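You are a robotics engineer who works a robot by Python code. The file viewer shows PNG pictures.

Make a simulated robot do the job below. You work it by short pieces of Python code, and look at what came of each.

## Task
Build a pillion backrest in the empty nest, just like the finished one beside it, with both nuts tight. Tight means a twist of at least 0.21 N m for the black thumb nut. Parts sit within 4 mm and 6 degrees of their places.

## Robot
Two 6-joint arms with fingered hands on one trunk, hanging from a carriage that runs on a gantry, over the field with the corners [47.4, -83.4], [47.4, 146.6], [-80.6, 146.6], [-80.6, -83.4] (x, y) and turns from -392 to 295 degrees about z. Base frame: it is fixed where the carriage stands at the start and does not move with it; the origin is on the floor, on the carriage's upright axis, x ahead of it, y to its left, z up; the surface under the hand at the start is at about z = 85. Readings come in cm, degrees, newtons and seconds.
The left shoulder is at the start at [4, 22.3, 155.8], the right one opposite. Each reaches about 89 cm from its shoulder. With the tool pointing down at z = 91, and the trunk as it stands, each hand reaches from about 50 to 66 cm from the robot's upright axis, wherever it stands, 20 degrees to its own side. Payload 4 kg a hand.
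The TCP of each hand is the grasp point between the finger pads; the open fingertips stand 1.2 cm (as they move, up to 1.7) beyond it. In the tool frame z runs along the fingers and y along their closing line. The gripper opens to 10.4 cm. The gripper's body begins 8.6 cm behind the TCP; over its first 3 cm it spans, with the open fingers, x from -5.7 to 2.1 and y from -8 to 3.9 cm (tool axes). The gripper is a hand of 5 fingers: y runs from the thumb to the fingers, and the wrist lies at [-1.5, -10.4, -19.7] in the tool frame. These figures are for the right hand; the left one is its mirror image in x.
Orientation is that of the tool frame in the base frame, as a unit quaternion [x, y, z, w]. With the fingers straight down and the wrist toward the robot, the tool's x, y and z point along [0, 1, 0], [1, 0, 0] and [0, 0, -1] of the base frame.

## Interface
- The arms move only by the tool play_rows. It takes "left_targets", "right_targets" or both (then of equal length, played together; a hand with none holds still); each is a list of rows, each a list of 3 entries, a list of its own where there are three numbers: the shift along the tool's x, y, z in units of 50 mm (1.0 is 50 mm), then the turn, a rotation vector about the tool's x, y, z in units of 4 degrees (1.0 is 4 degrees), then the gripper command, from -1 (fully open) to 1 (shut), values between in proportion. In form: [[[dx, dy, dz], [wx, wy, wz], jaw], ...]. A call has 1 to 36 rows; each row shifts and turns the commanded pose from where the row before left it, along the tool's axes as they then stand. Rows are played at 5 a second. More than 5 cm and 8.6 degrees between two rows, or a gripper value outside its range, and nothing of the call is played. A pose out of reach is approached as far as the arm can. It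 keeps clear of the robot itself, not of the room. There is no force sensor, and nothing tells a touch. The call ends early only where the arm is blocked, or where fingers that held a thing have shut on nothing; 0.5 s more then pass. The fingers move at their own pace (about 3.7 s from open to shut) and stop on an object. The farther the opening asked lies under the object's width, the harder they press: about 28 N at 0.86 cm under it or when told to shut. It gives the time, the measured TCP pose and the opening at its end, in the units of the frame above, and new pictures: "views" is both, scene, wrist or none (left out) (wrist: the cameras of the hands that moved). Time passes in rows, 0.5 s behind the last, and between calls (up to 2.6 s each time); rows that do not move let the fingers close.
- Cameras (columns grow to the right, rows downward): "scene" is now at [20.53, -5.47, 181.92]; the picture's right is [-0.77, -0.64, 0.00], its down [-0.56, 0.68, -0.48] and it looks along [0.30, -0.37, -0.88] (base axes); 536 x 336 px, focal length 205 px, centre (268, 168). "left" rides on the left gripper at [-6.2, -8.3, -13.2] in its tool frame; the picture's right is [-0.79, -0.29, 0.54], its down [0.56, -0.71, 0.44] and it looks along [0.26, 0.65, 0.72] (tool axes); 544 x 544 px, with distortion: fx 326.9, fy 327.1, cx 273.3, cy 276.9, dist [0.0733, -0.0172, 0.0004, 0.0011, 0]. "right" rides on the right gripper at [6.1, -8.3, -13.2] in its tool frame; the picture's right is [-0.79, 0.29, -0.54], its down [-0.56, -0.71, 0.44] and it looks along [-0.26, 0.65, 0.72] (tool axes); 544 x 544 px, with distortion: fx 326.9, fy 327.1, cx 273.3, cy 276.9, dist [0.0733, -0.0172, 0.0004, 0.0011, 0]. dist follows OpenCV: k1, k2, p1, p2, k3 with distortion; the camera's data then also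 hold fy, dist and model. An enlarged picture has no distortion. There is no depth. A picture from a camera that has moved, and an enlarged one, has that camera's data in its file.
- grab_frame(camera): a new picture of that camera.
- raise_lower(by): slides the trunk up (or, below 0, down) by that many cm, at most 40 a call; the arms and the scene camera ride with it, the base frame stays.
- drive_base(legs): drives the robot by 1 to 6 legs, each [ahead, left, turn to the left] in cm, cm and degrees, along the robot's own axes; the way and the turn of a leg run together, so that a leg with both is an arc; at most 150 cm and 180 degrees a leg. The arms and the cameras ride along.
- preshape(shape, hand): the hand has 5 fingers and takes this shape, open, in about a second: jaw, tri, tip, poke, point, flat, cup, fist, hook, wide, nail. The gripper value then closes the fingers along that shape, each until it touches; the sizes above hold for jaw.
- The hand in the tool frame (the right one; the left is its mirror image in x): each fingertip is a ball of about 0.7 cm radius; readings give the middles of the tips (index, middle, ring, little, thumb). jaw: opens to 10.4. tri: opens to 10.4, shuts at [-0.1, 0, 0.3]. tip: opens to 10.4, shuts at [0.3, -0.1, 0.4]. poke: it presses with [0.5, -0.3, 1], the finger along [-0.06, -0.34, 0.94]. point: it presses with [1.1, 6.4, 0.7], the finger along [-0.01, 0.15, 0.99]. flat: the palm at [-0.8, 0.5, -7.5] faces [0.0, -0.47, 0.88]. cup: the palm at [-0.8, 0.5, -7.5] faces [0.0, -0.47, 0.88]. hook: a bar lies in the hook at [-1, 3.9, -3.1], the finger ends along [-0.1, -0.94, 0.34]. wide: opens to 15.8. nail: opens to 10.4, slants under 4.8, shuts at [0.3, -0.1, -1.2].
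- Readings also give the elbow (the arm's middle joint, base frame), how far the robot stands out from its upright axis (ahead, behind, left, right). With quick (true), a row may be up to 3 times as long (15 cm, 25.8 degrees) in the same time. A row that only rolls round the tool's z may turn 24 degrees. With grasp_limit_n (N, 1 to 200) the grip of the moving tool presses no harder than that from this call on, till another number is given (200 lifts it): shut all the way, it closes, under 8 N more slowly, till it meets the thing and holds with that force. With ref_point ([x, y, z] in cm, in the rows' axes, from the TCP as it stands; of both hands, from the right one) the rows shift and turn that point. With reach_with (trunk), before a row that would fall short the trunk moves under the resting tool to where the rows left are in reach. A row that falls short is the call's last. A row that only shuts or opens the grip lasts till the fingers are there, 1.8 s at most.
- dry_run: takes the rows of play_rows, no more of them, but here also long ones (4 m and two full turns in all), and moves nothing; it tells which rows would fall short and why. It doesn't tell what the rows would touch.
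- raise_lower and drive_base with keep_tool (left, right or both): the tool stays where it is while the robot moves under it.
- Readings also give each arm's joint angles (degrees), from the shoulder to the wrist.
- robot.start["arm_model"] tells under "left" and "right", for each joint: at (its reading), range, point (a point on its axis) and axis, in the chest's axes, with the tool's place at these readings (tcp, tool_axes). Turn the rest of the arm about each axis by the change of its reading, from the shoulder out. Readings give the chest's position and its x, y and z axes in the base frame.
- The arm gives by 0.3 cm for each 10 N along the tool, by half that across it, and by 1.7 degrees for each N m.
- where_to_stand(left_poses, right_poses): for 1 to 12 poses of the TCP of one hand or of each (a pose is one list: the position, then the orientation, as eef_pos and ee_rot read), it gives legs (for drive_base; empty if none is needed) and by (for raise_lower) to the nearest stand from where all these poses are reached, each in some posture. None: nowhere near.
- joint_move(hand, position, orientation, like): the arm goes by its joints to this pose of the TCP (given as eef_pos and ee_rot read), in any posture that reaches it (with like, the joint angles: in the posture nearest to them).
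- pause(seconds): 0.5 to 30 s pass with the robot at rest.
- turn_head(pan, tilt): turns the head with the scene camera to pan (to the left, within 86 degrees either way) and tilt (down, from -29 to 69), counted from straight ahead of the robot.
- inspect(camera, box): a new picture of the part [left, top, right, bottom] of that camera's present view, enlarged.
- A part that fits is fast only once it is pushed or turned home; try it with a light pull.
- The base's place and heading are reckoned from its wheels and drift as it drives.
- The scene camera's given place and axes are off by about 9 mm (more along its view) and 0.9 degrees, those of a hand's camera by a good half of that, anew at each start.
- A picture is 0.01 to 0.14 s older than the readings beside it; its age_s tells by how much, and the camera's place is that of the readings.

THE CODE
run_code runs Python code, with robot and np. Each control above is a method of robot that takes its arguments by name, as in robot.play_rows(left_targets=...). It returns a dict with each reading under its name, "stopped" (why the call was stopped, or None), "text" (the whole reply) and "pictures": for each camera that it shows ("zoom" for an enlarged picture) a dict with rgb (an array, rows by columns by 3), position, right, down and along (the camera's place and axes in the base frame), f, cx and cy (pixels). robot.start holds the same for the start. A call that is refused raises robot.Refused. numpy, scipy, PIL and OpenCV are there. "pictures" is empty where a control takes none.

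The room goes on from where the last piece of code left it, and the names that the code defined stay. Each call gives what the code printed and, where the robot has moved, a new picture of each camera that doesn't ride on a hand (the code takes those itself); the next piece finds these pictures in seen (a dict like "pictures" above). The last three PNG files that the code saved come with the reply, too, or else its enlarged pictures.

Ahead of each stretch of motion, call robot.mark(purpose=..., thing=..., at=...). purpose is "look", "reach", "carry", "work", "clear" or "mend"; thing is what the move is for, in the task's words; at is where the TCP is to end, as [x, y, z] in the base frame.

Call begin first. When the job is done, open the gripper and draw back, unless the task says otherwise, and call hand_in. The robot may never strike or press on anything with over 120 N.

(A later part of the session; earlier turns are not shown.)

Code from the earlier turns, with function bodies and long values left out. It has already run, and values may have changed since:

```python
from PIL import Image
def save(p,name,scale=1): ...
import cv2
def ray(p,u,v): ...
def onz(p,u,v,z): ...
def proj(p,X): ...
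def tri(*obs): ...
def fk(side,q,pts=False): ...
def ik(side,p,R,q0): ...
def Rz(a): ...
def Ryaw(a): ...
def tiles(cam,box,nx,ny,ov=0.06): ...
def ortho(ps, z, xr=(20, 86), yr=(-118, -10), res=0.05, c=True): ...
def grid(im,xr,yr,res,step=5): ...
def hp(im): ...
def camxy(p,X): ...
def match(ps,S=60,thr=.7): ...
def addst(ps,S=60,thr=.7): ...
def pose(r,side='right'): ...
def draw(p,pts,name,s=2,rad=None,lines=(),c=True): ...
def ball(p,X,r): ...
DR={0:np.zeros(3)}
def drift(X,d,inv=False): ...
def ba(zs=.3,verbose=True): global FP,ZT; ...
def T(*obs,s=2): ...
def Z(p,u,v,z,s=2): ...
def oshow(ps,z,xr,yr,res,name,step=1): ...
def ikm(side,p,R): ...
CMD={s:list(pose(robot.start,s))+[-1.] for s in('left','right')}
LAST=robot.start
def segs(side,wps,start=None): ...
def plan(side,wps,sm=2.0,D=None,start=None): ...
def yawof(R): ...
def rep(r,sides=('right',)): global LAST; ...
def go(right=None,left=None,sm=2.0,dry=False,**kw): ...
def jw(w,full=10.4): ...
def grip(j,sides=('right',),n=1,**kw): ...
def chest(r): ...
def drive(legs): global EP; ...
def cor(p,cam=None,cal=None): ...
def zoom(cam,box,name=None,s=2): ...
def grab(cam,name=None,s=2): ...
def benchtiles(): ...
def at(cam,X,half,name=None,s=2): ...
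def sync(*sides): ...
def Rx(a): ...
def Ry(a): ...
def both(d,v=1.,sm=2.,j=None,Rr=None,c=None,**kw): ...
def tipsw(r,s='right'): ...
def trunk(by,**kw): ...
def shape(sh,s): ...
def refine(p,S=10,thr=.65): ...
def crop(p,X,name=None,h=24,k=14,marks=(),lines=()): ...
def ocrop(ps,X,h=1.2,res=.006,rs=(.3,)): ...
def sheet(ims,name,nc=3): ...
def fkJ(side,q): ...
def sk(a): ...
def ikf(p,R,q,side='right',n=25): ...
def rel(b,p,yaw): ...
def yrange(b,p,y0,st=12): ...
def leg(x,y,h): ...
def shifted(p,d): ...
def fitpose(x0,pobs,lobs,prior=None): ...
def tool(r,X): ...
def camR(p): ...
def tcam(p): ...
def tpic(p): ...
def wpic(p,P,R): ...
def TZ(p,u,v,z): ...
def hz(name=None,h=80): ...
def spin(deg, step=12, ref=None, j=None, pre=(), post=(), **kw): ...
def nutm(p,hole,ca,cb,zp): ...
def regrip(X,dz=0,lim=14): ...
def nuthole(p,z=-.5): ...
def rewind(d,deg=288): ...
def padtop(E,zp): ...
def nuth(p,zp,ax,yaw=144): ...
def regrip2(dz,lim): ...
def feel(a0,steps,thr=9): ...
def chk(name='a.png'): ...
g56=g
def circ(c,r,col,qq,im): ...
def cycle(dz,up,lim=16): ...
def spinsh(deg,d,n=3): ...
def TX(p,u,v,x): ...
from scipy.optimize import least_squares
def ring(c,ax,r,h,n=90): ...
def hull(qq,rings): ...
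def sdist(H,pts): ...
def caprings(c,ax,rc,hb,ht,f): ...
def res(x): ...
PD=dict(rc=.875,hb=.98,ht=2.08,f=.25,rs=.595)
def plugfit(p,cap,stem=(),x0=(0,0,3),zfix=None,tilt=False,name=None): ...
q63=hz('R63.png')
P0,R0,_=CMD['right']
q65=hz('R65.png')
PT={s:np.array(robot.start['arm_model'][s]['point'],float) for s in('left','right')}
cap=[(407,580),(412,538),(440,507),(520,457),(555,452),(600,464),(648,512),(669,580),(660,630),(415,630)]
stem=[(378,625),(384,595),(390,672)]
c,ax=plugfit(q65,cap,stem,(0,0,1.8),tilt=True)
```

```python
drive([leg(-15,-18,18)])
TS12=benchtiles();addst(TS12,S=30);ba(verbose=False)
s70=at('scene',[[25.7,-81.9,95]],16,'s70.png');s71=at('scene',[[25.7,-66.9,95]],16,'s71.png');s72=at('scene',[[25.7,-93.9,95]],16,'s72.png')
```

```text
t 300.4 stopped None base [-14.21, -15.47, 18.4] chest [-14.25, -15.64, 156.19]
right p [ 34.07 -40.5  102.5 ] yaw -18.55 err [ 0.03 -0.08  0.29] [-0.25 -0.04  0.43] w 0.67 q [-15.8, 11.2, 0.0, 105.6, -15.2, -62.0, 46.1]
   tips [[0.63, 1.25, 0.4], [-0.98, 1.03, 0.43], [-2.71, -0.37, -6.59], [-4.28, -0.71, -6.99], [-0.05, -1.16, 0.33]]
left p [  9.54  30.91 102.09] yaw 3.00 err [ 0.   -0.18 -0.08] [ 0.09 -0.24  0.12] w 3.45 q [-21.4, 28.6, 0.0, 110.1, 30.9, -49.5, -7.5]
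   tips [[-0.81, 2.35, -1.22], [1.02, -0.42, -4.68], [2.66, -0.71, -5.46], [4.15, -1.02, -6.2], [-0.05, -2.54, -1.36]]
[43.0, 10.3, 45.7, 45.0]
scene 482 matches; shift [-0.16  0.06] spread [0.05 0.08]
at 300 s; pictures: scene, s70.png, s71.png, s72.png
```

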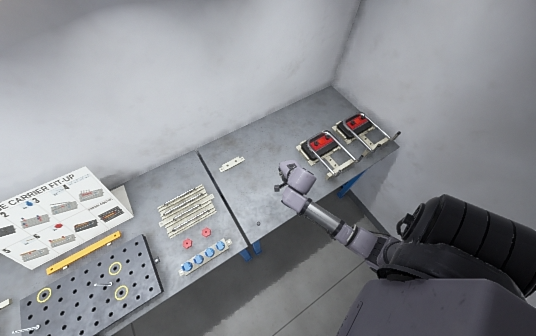

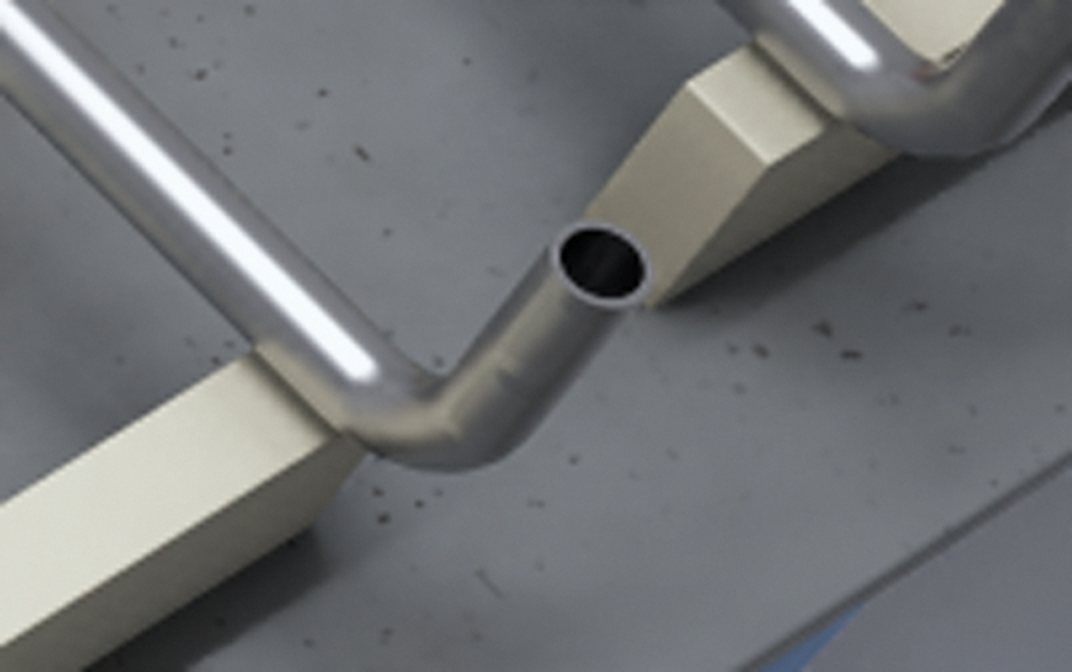

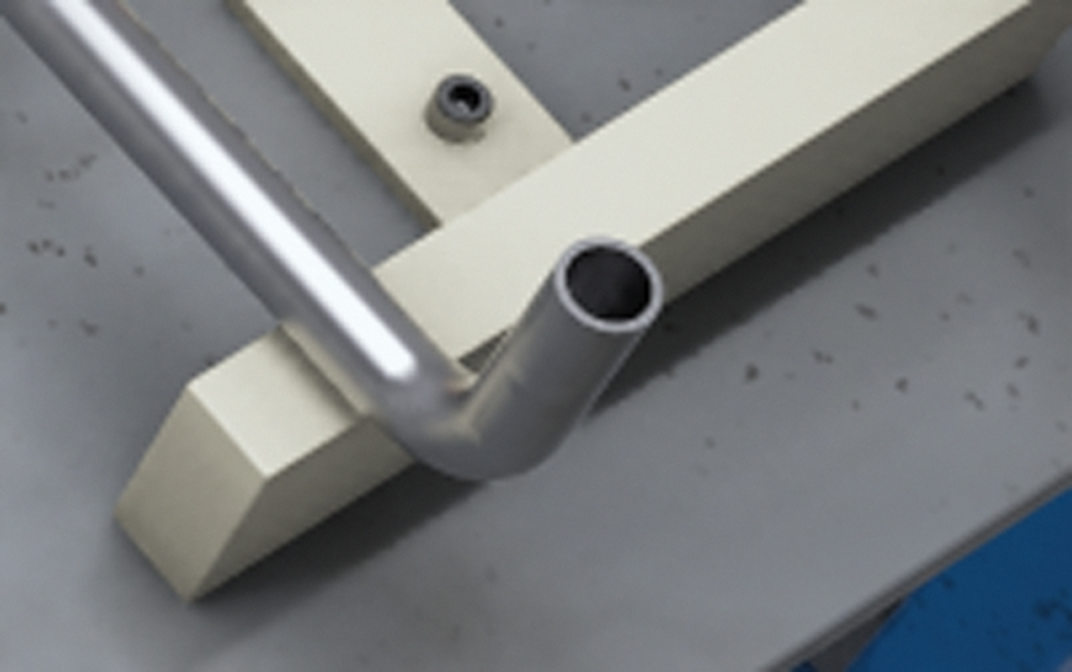

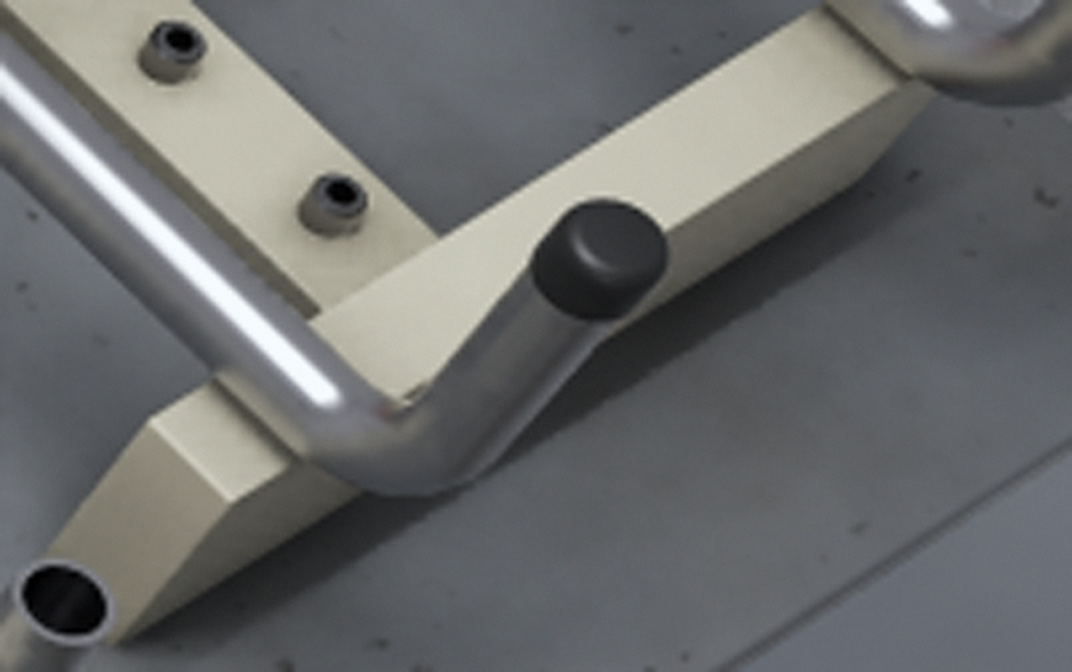

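```python
print(T((s71,608,285),(g56,566,201)),DR[8])
for z in(96.5,96.7,96.9): print(Z(s70,601,263,z),Z(s71,608,285,z),Z(s72,611,232,z+1.1))
print(np.linalg.norm(Z(s71,554,278,96.7)-Z(s71,662,292,96.7)),np.linalg.norm(Z(s71,565,279,96.7)-Z(s71,651,291,96.7)))
E2=Z(s70,601,263,96.7);E1=Z(s71,608,285,96.7)
go(right=[dict(p=E2+[1,4,5.2],R=Ryaw(-52),j=1),dict(p=E2+[0,0,3.2],R=Ryaw(-55),j=1),dict(p=E2+[0,0,-.8],R=Ryaw(-55),j=1)],dry=True)
```

```text
(array([ 25.43, -67.03,  96.97]), [0.18, 0.18]) [-0.1  0.1  0. ]
[ 25.8  -82.53  96.5 ] [ 25.45 -67.5   96.5 ] [ 25.91 -94.01  97.6 ]
[ 25.76 -82.37  96.7 ] [ 25.4  -67.37  96.7 ] [ 25.87 -93.82  97.8 ]
[ 25.71 -82.21  96.9 ] [ 25.36 -67.24  96.9 ] [ 25.82 -93.63  98.  ]
1.5863286000392662 1.2628941982425002
14 rows: every row is in reach
right fingertips at the last pose, as now bent (base frame): [[27.6, -83.1, 96.1], [26.0, -83.9, 96.1], [23.8, -83.7, 103.1], [22.3, -84.4, 103.5], [25.5, -81.5, 96.2]]
at 300 s; pictures: scene
```

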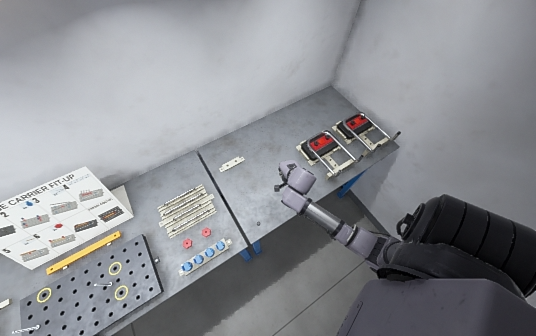

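```python
for uv1,uv2 in[((190,384),(153,420)),((267,477),(232,500))]: print(Z(s71,*uv1,89.9),Z(s72,*uv2,89.9))
E2=Z(s70,601,263,96.87);E1=Z(s71,608,285,96.87);R1=Ryaw(-55)
tgt=E2-R1@[.04,.2,0]+[0,0,3.0]
go(right=[dict(p=tgt+[.8,4,1.6],R=Ryaw(-52),j=1),dict(p=tgt,R=R1,j=1,n=3)])
q66=hz('R66.png');print(tcam(q66))
s73=at('scene',[E2+[0,0,1]],16,'s73.png')
```

```text
[ 29.11 -64.81  89.9 ] [ 29.1  -91.76  89.9 ]
[ 27.2  -64.77  89.9 ] [ 27.23 -91.73  89.9 ]
15 rows
t 303.7 stopped None base [-14.25, -15.45, 18.3] chest [-14.26, -15.64, 156.05]
right p [ 25.97 -82.29 100.48] yaw -54.47 err [ 0.4  -0.2   0.61] [-0.26 -0.32  0.53] w 0.78 q [-43.2, 58.1, 0.0, 71.9, 9.2, -29.5, 105.4]
   tips [[0.63, 1.25, 0.4], [-0.98, 1.03, 0.43], [-2.71, -0.37, -6.59], [-4.28, -0.71, -6.99], [-0.13, -1.23, 0.36]]
[ 25.99 -82.23 100.51]
at 304 s; pictures: scene, R66.png, s73.png
```

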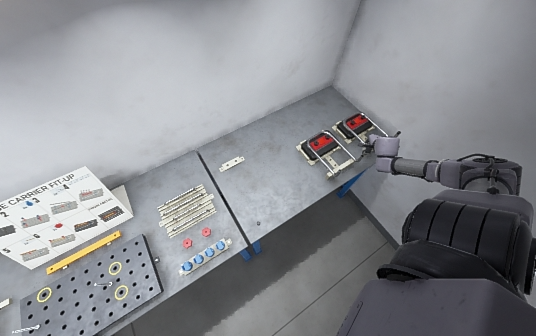

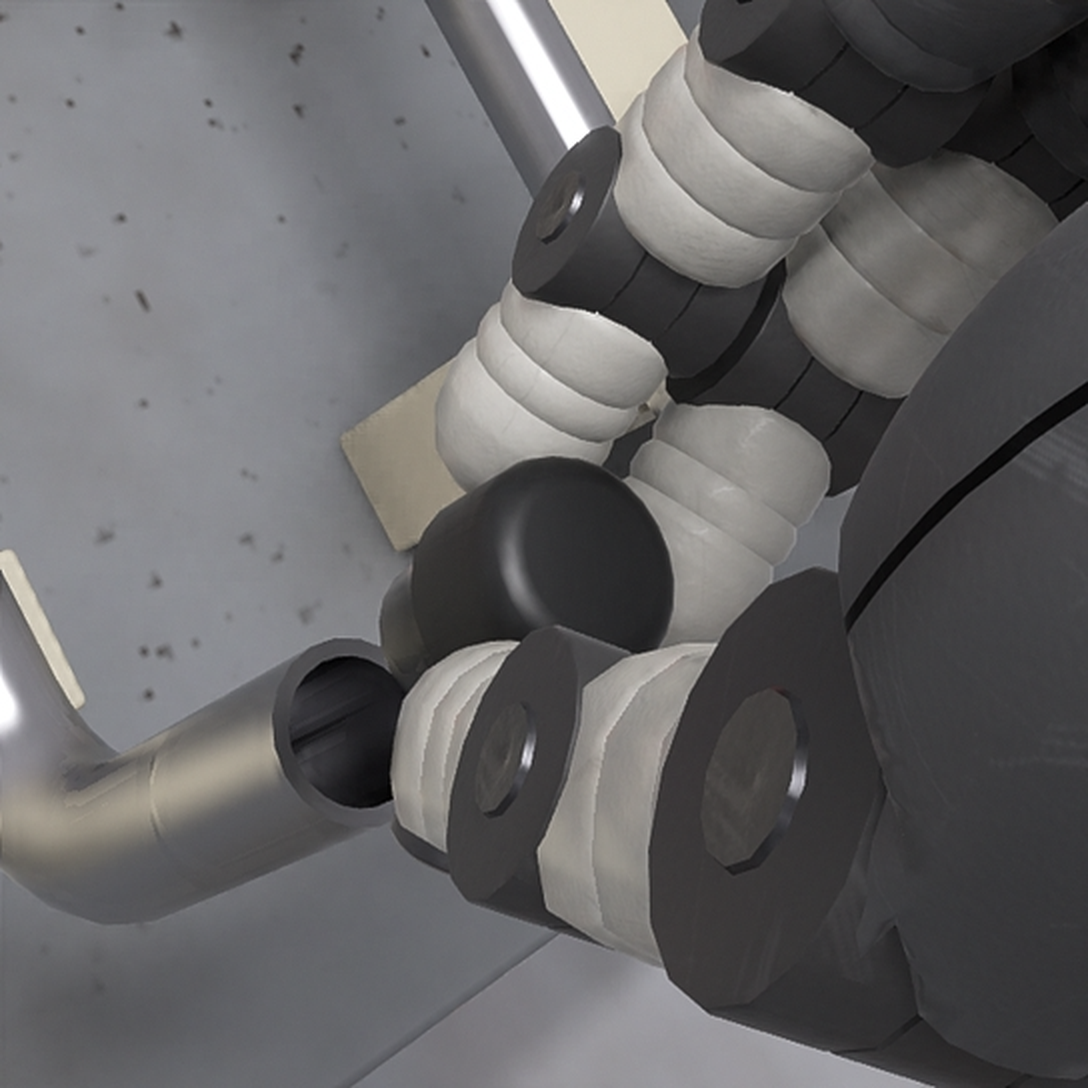

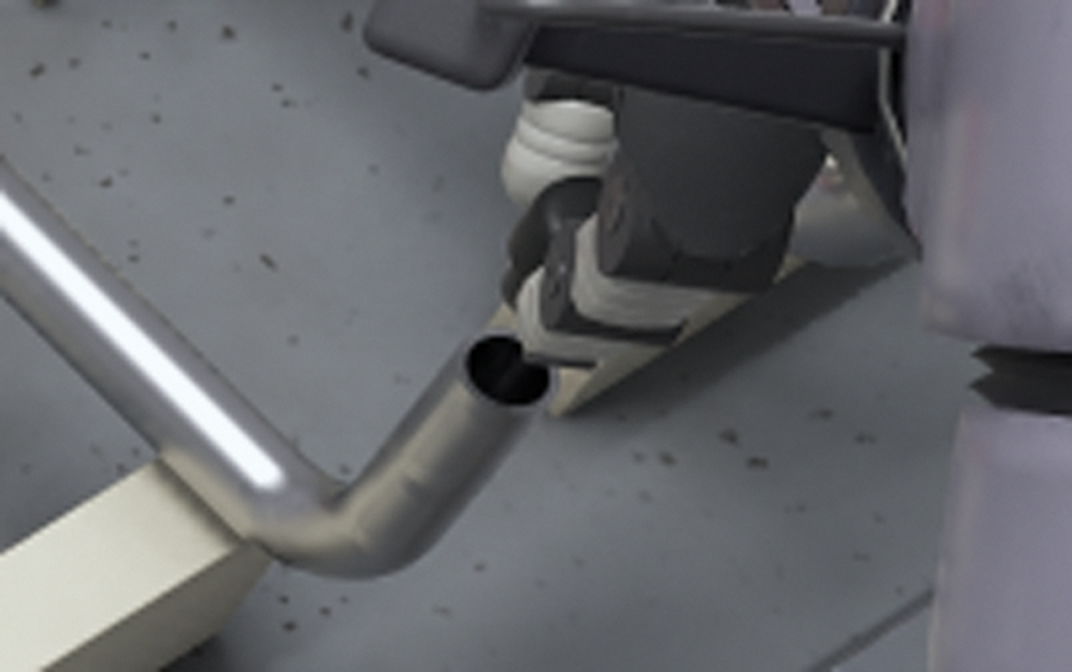

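```python
from scipy.ndimage import map_coordinates
def edges(p,H,keep,w=4,sg=0,step=4):
    g=cv2.GaussianBlur(cv2.cvtColor(np.asarray(p['rgb'],np.uint8),cv2.COLOR_RGB2GRAY).astype(np.float32),(0,0),.6)
    Hc=np.r_[H,H[:1]];L=np.r_[0,np.cumsum(np.linalg.norm(np.diff(Hc,axis=0),axis=1))];f=lambda s:np.c_[np.interp(s%L[-1],L,Hc[:,0]),np.interp(s%L[-1],L,Hc[:,1])]
    ss=np.arange(0,L[-1],step);P=f(ss);tg=f(ss+3)-f(ss-3);n=np.c_[tg[:,1],-tg[:,0]];n/=np.linalg.norm(n,axis=1)[:,None];o=[];t=np.arange(-w-1,w+1.01,.25)
    for a,b in zip(P,n):
        if not keep(*a): continue
        uv=((a+np.outer(t,b))-.5)/2;v=map_coordinates(g,[uv[:,1],uv[:,0]],order=1);d=v[8:]-v[:-8];d=np.abs(d) if sg==0 else sg*d;k=d.argmax()
        if d[k]>4 and 0<k<len(d)-1:
            wq=np.clip(d-.6*d[k],0,None)*(np.abs(np.arange(len(d))-k)<9);o.append(a+b*(t[4:-4]*wq).sum()/wq.sum())
    return np.array(o)
def tubefit(p,outer,inner,x0,zfix=None,ri=None):
    qq=cor(tpic(p))
    def res(x):
        o=[sdist(hull(qq,[ring(x[:3],[0,0,1],.8,0)]),outer)]
        if len(inner):o.append(sdist(hull(qq,[ring(x[:3],[0,0,1],x[3],0)]),inner))
        o.append([(x[3]-(ri or .64))*(1e4 if ri else 1)])
        if zfix is not None:o.append([(x[2]-zfix)*1e3])
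        return np.concatenate(o)
    s_=least_squares(res,list(x0)+[.64],loss='soft_l1');print('tube',np.round(s_.x,3).tolist(),'rms %.2f'%s_.fun.std());return s_.x
def showpts(p,sets,box,name,k=3):
    im=cv2.resize(np.asarray(p['rgb'],np.uint8),None,fx=2*k,fy=2*k,interpolation=cv2.INTER_CUBIC);im=np.clip(im*1.5,0,255).astype(np.uint8)
    for P,col in zip(sets,[(0,255,0),(255,255,0),(0,255,255),(255,0,255)]):
        for u,v in P: cv2.circle(im,(int((u+.5)*k),int((v+.5)*k)),1,col,-1)
    Image.fromarray(im).crop([b*k for b in box]).save(name)
outer=[(273,715),(285,672),(310,646),(340,638),(375,646),(283,770),(310,806),(345,824),(385,822)]
inner=[(289,720),(300,680),(320,662),(345,656),(380,664),(300,770),(330,799),(365,808),(390,801)]
x=tubefit(q66,outer,inner,(0,0,3.6));qq=cor(tpic(q66))
o_=edges(q66,hull(qq,[ring(x[:3],[0,0,1],.8,0)]),lambda u,v:u<378);i_=edges(q66,hull(qq,[ring(x[:3],[0,0,1],x[3],0)]),lambda u,v:u<385,sg=1)
x=tubefit(q66,o_,i_,x[:3]);tubefit(q66,o_,i_,x[:3],zfix=3.62)
cap=[(411,580),(416,545),(445,510),(520,462),(555,457),(600,467),(650,513),(674,585),(665,635),(420,635)];stem=[(380,625),(386,597),(390,670)]
c,ax=plugfit(q66,cap,stem,(0,0,1.8),tilt=True)
def plugedges(p,c,ax,kc,ks):
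    qq=cor(tpic(p));Hc=hull(qq,caprings(c,ax,PD['rc'],PD['hb'],PD['ht'],PD['f']))
    return edges(p,Hc,kc,sg=1),edges(p,hull(qq,[ring(c,ax,PD['rs'],0),ring(c,ax,PD['rs'],PD['hb'])]),lambda u,v:ks(u,v) and sdist(Hc,[(u,v)])[0]>5)
c_,s__=plugedges(q66,c,ax,lambda u,v:v<635,lambda u,v:v<665)
c,ax=plugfit(q66,c_,s__,c,tilt=True);plugfit(q66,c_,s__,c,tilt=True,zfix=1.75)
showpts(q66,[o_,i_,c_,s__],(250,430,700,850),'a.png',2)
```

```text
tube [-0.34, 0.085, 3.77, 0.652] rms 0.73
tube [-0.302, 0.035, 3.668, 0.644] rms 0.43
tube [-0.285, 0.013, 3.62, 0.643] rms 0.44
foot [0.02 0.18 1.76] top [ 0.04  0.19 -0.32] tilt [0.67 0.19] maxres 1.9
foot [0.03 0.2  1.77] top [ 0.04  0.19 -0.31] tilt [ 0.33 -0.13] maxres 4.6
foot [0.04 0.18 1.75] top [ 0.05  0.18 -0.33] tilt [ 0.41 -0.24] maxres 4.6
at 304 s; pictures: a.png
```

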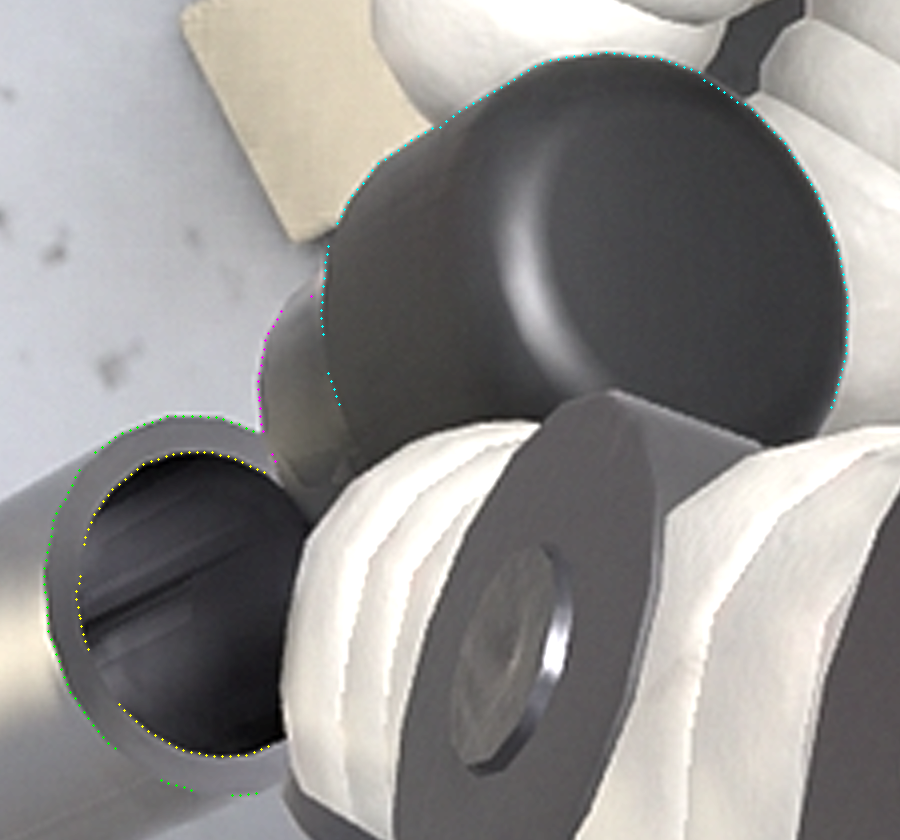

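```python
P0,R0,_=CMD['right']
go(right=[dict(p=P0+R0@[-.33,-.16,1.5],R=R0,j=1,n=2)])
def looktube(x0,name,umax=25):
    p=hz(name);qq=cor(tpic(p));print('tcp',tcam(p));return p
q67=hz('R67.png');print(tcam(q67))
qq=cor(tpic(q67))
showpts(q67,[hull(qq,[ring([.035,.19,2.15],[0,0,1],.8,0)])],(300,480,560,740),'a.png',4)
```

```text
4 rows
t 305.1 stopped None base [-14.25, -15.45, 18.3] chest [-14.26, -15.64, 156.05]
right p [ 25.6  -82.27  99.02] yaw -54.47 err [ 0.39 -0.12  0.65] [-0.37 -0.36  0.53] w 0.78 q [-39.4, 54.6, 0.0, 68.6, 8.4, -28.8, 101.4]
   tips [[0.63, 1.25, 0.4], [-0.98, 1.03, 0.43], [-2.71, -0.37, -6.59], [-4.28, -0.71, -6.99], [-0.13, -1.23, 0.36]]
[ 25.62 -82.26  98.99]
at 305 s; pictures: scene, R67.png, a.png
```

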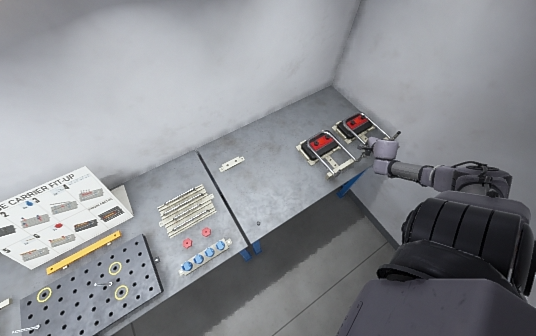

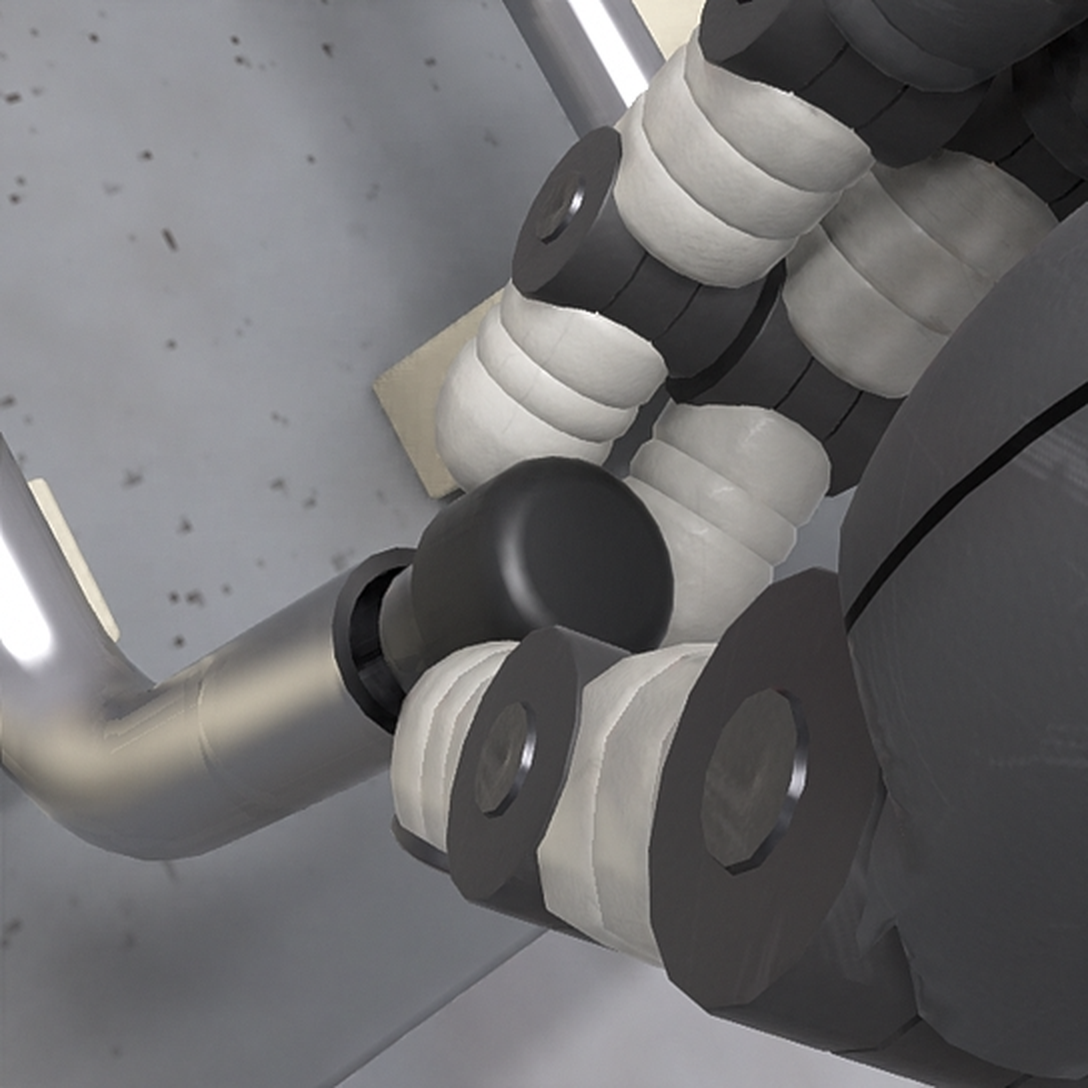

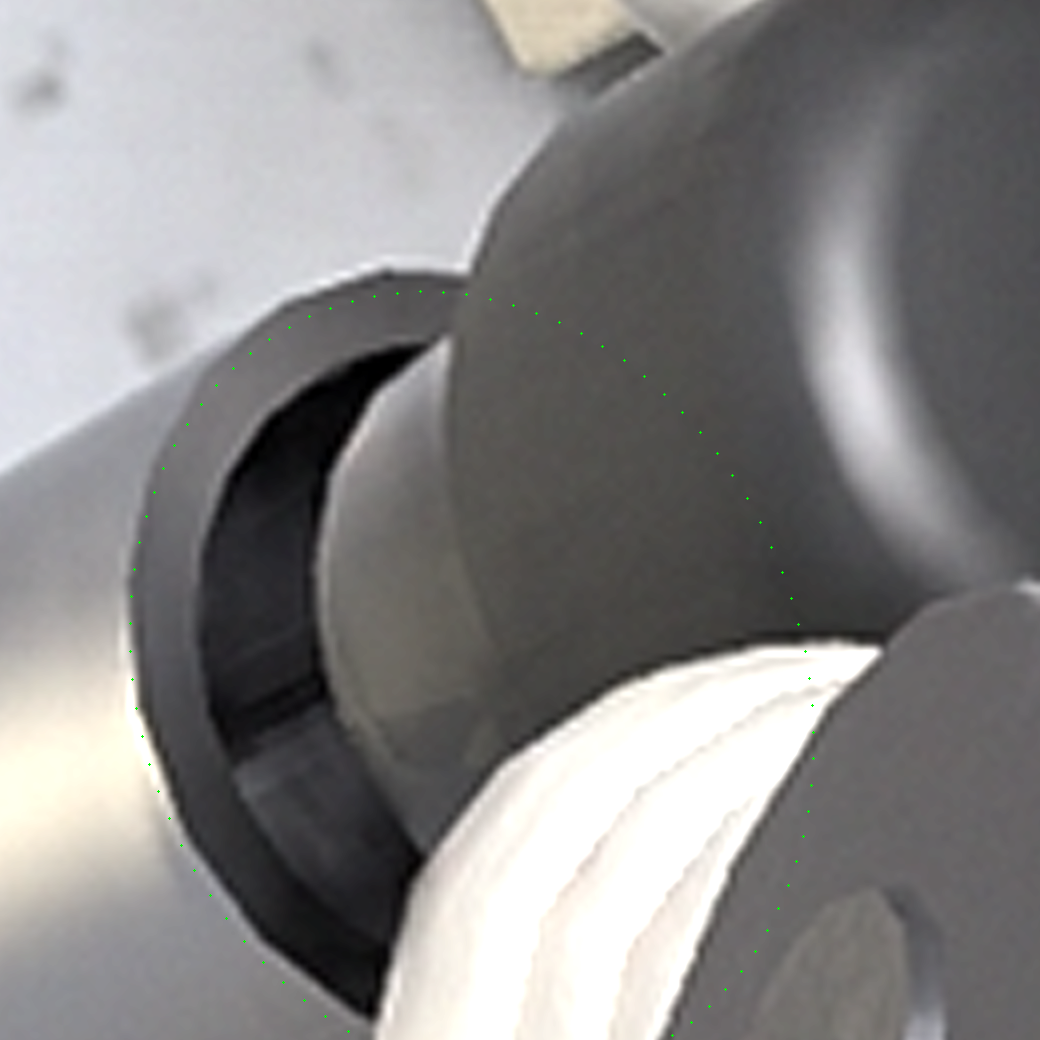

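```python
P0,R0,_=CMD['right']
go(right=[dict(p=P0+R0@[.03,.02,1.0],R=R0,j=1,n=3)],sm=1)
q68=hz('R68.png');print(tcam(q68))
```

```text
4 rows
t 306.4 stopped None base [-14.25, -15.45, 18.3] chest [-14.26, -15.65, 156.06]
right p [ 25.71 -82.36  98.24] yaw -54.47 err [ 0.47 -0.21  0.87] [-0.4  -0.25  0.53] w 0.79 q [-36.4, 52.6, 0.0, 66.2, 8.5, -28.2, 98.1]
   tips [[0.63, 1.25, 0.4], [-0.95, 0.85, 0.43], [-2.71, -0.37, -6.59], [-4.28, -0.71, -6.99], [0.01, -1.2, 0.28]]
[ 25.66 -82.32  98.03]
at 306 s; pictures: scene, R68.png
```

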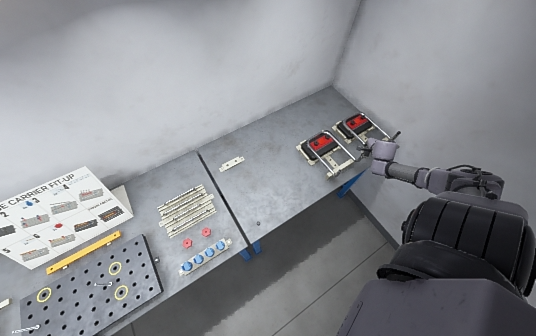

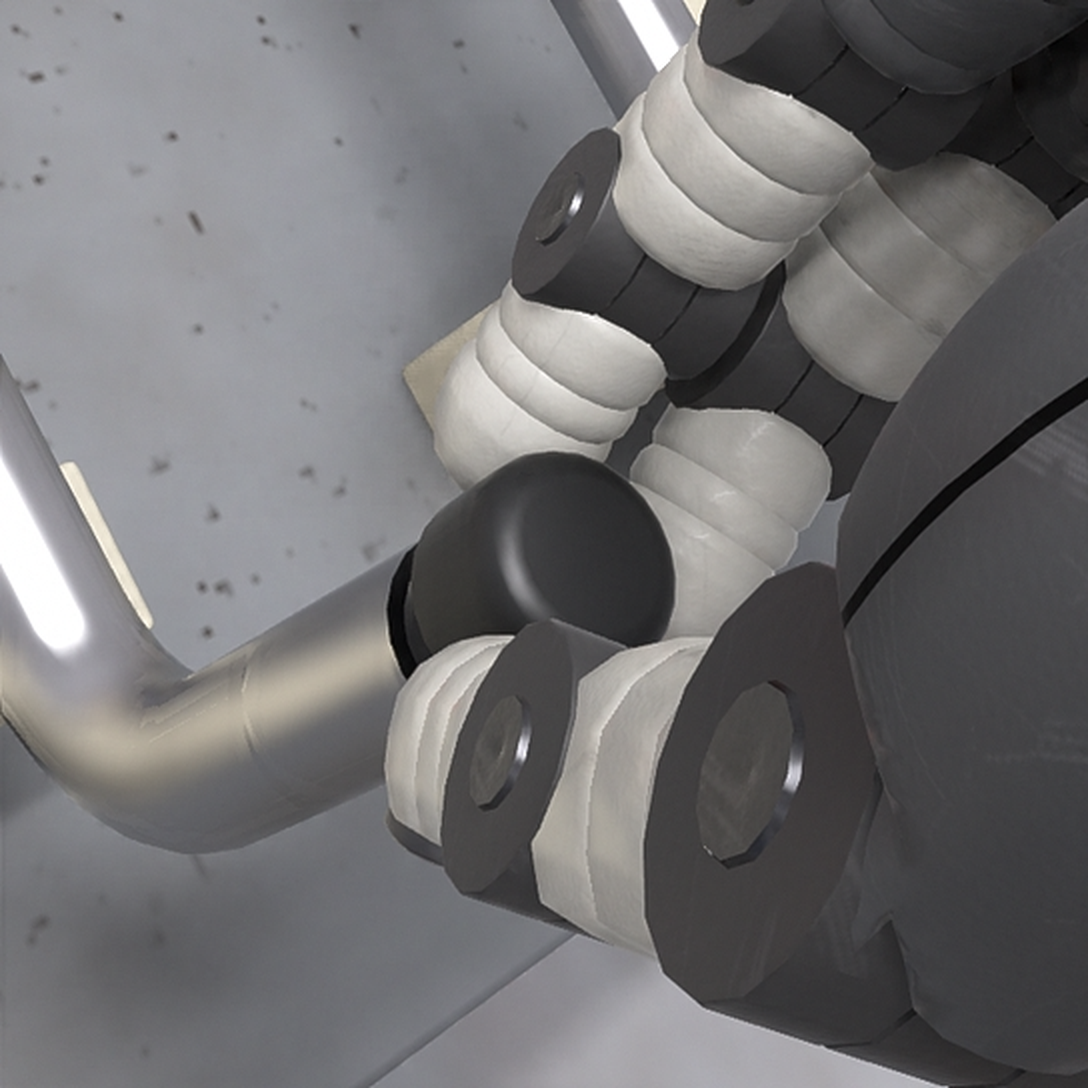

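```python
robot.mark(purpose='work',thing='first black plug',at=[25.65,-82.3,97.6])
P0,R0,_=CMD['right']
go(right=[dict(p=P0+R0@[0,0,.9],R=R0,j=1,n=4)],sm=1,grasp_limit_n=22)
q69=hz('R69.png');print(tcam(q69))
s74=at('scene',[E2+[0,0,0]],16,'s74.png')
```

```text
5 rows
t 307.7 stopped None base [-14.25, -15.45, 18.3] chest [-14.27, -15.68, 156.06]
right p [ 25.7  -82.41  97.39] yaw -54.47 err [ 0.46 -0.26  0.92] [-0.55 -0.17  0.53] w 0.71 q [-34.2, 51.1, 0.0, 64.2, 8.3, -27.8, 96.0]
   tips [[0.67, 1.26, 0.32], [-1.02, 0.91, 0.34], [-2.71, -0.37, -6.59], [-4.28, -0.71, -6.99], [0.01, -1.2, 0.28]]
[ 25.73 -82.48  97.4 ]
at 308 s; pictures: scene, R69.png, s74.png
```

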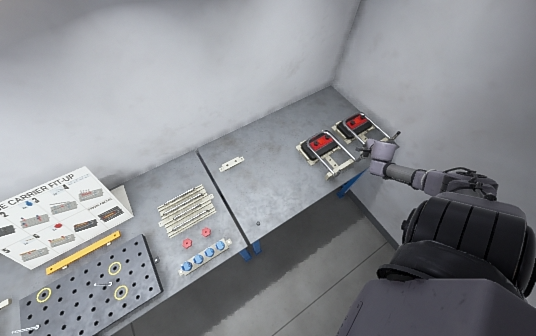

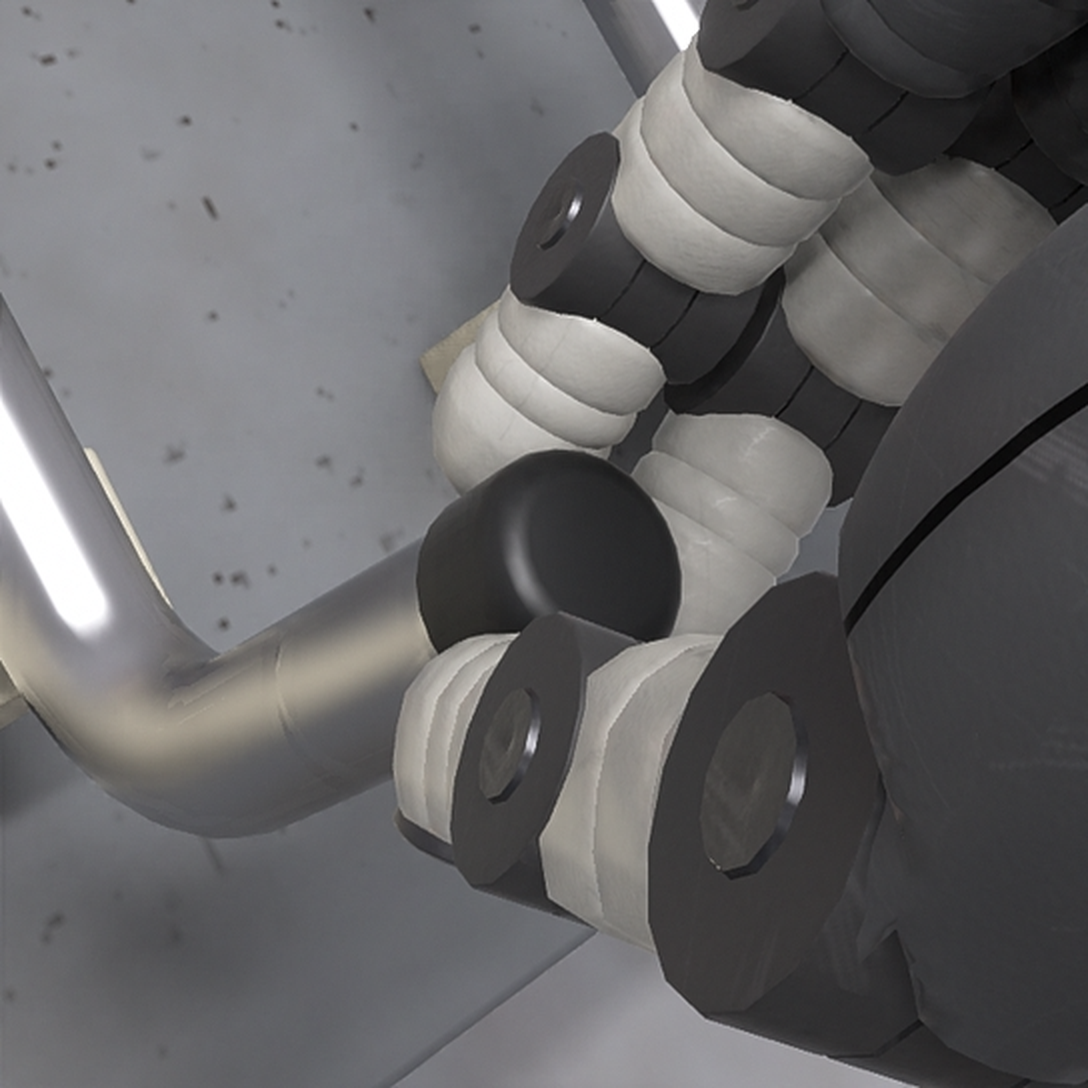

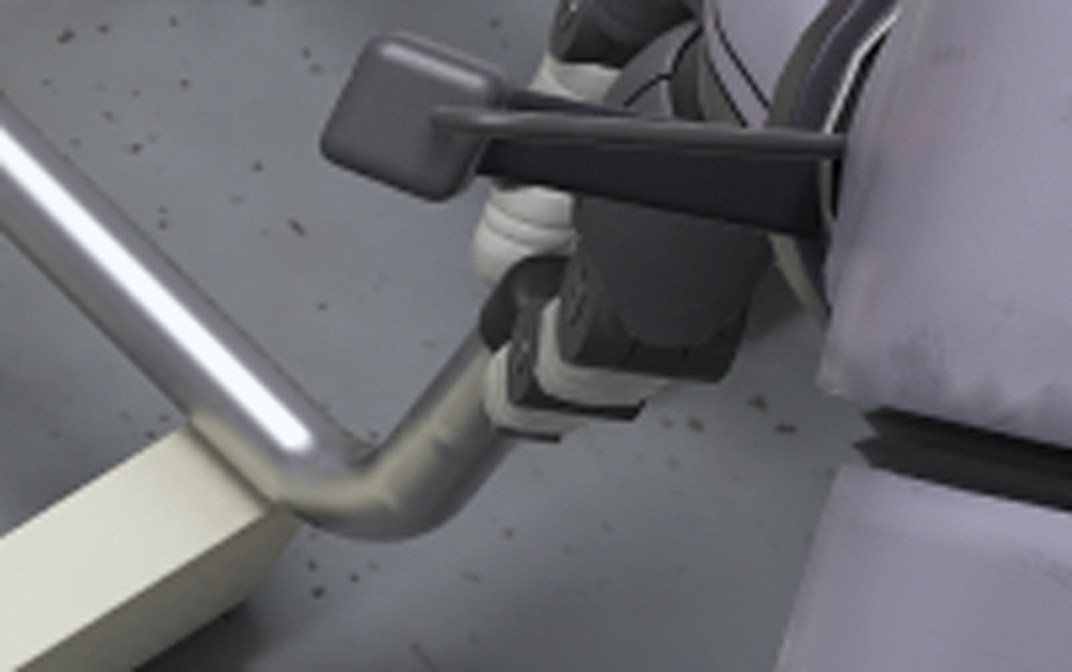

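```python
P0,R0,_=CMD['right']
go(right=[dict(p=P0+R0@[0,-.1,.55],R=R0,j=1,n=2)],sm=1)
q70=hz('R70.png');print(tcam(q70))
def seamz(p,xy,pts):
    qq=cor(tpic(p));s_=least_squares(lambda z:sdist(hull(qq,[ring([xy[0],xy[1],z[0]],[0,0,1],.8,0),ring([xy[0],xy[1],z[0]-2],[0,0,1],.8,0)]),pts),[3.]);return s_.x[0]
print('seam below rim',seamz(q66,(-.30,.035),[(151,790),(154,820),(161,842)])-3.668)
cap=[(416,575),(421,540),(450,503),(525,455),(562,449),(607,459),(657,505),(681,578),(672,628),(425,630)]
c,ax=plugfit(q69,cap,(),(0,0,1.8));c_,_=plugedges(q69,c,ax,lambda u,v:v<628,lambda u,v:False);c,ax=plugfit(q69,c_,(),c)
print('seam below cap',seamz(q69,c[:2],[(277,675),(280,705),(288,733)])-(c[2]-PD['hb']))
```

```text
3 rows
t 308.5 stopped None base [-14.25, -15.45, 18.3] chest [-14.27, -15.77, 156.13]
right p [ 25.77 -82.54  97.3 ] yaw -54.36 err [ 0.58 -0.47  1.38] [-0.54  0.19  0.64] w 0.77 q [-33.6, 50.8, 0.0, 63.9, 8.8, -28.1, 94.6]
   tips [[0.63, 1.15, 0.41], [-0.99, 0.85, 0.32], [-2.71, -0.37, -6.59], [-4.28, -0.71, -6.99], [-0.13, -1.3, 0.36]]
[ 25.69 -82.57  97.43]
seam below rim 2.4638674549910577
foot [0.08 0.16 1.6 ] top [ 0.08  0.16 -0.48] tilt [0. 0.] maxres 1.8
foot [0.06 0.19 1.65] top [ 0.06  0.19 -0.43] tilt [0. 0.] maxres 2.2
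seam below cap 2.4568936458925985
at 309 s; pictures: scene, R70.png
```

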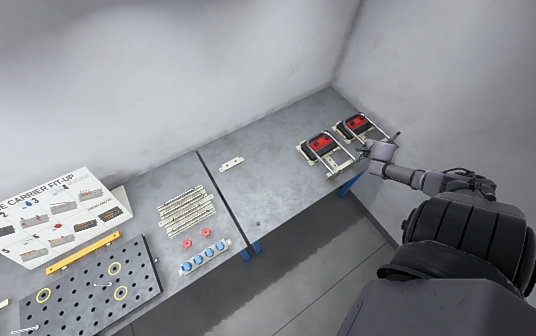

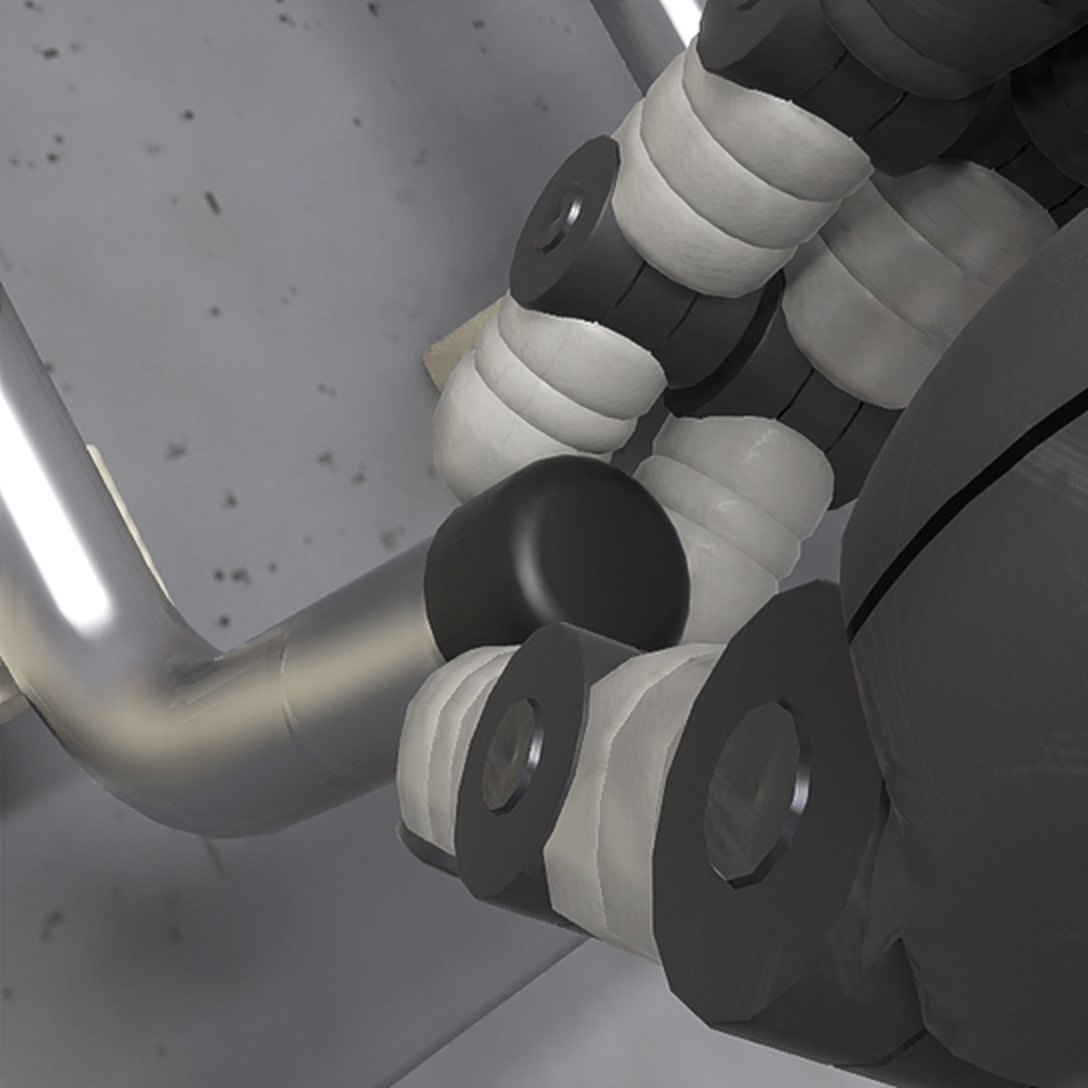

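```python
P0,R0,_=CMD['right']
go(right=[dict(p=P0+[0,0,1.05],R=R0,j=1,n=3)],sm=1)
q71=hz('R71.png');print(tcam(q71))
s75=at('scene',[[45.7,-74.3,89]],28,'s75.png');s76=at('scene',[[45.7,-101.3,89]],28,'s76.png')
```

```text
4 rows
t 309.8 stopped None base [-14.25, -15.45, 18.3] chest [-14.28, -15.59, 156.09]
right p [ 25.71 -82.22  97.64] yaw -54.47 err [ 0.52 -0.15  0.67] [-0.29  0.15  0.53] w 0.73 q [-35.0, 51.6, 0.0, 65.1, 8.7, -28.3, 96.3]
   tips [[0.7, 1.3, 0.42], [-1.02, 0.88, 0.26], [-2.71, -0.37, -6.59], [-4.29, -0.72, -7.12], [-0.09, -1.18, 0.28]]
[ 25.54 -82.2   97.51]
at 310 s; pictures: scene, R71.png, s75.png, s76.png
```

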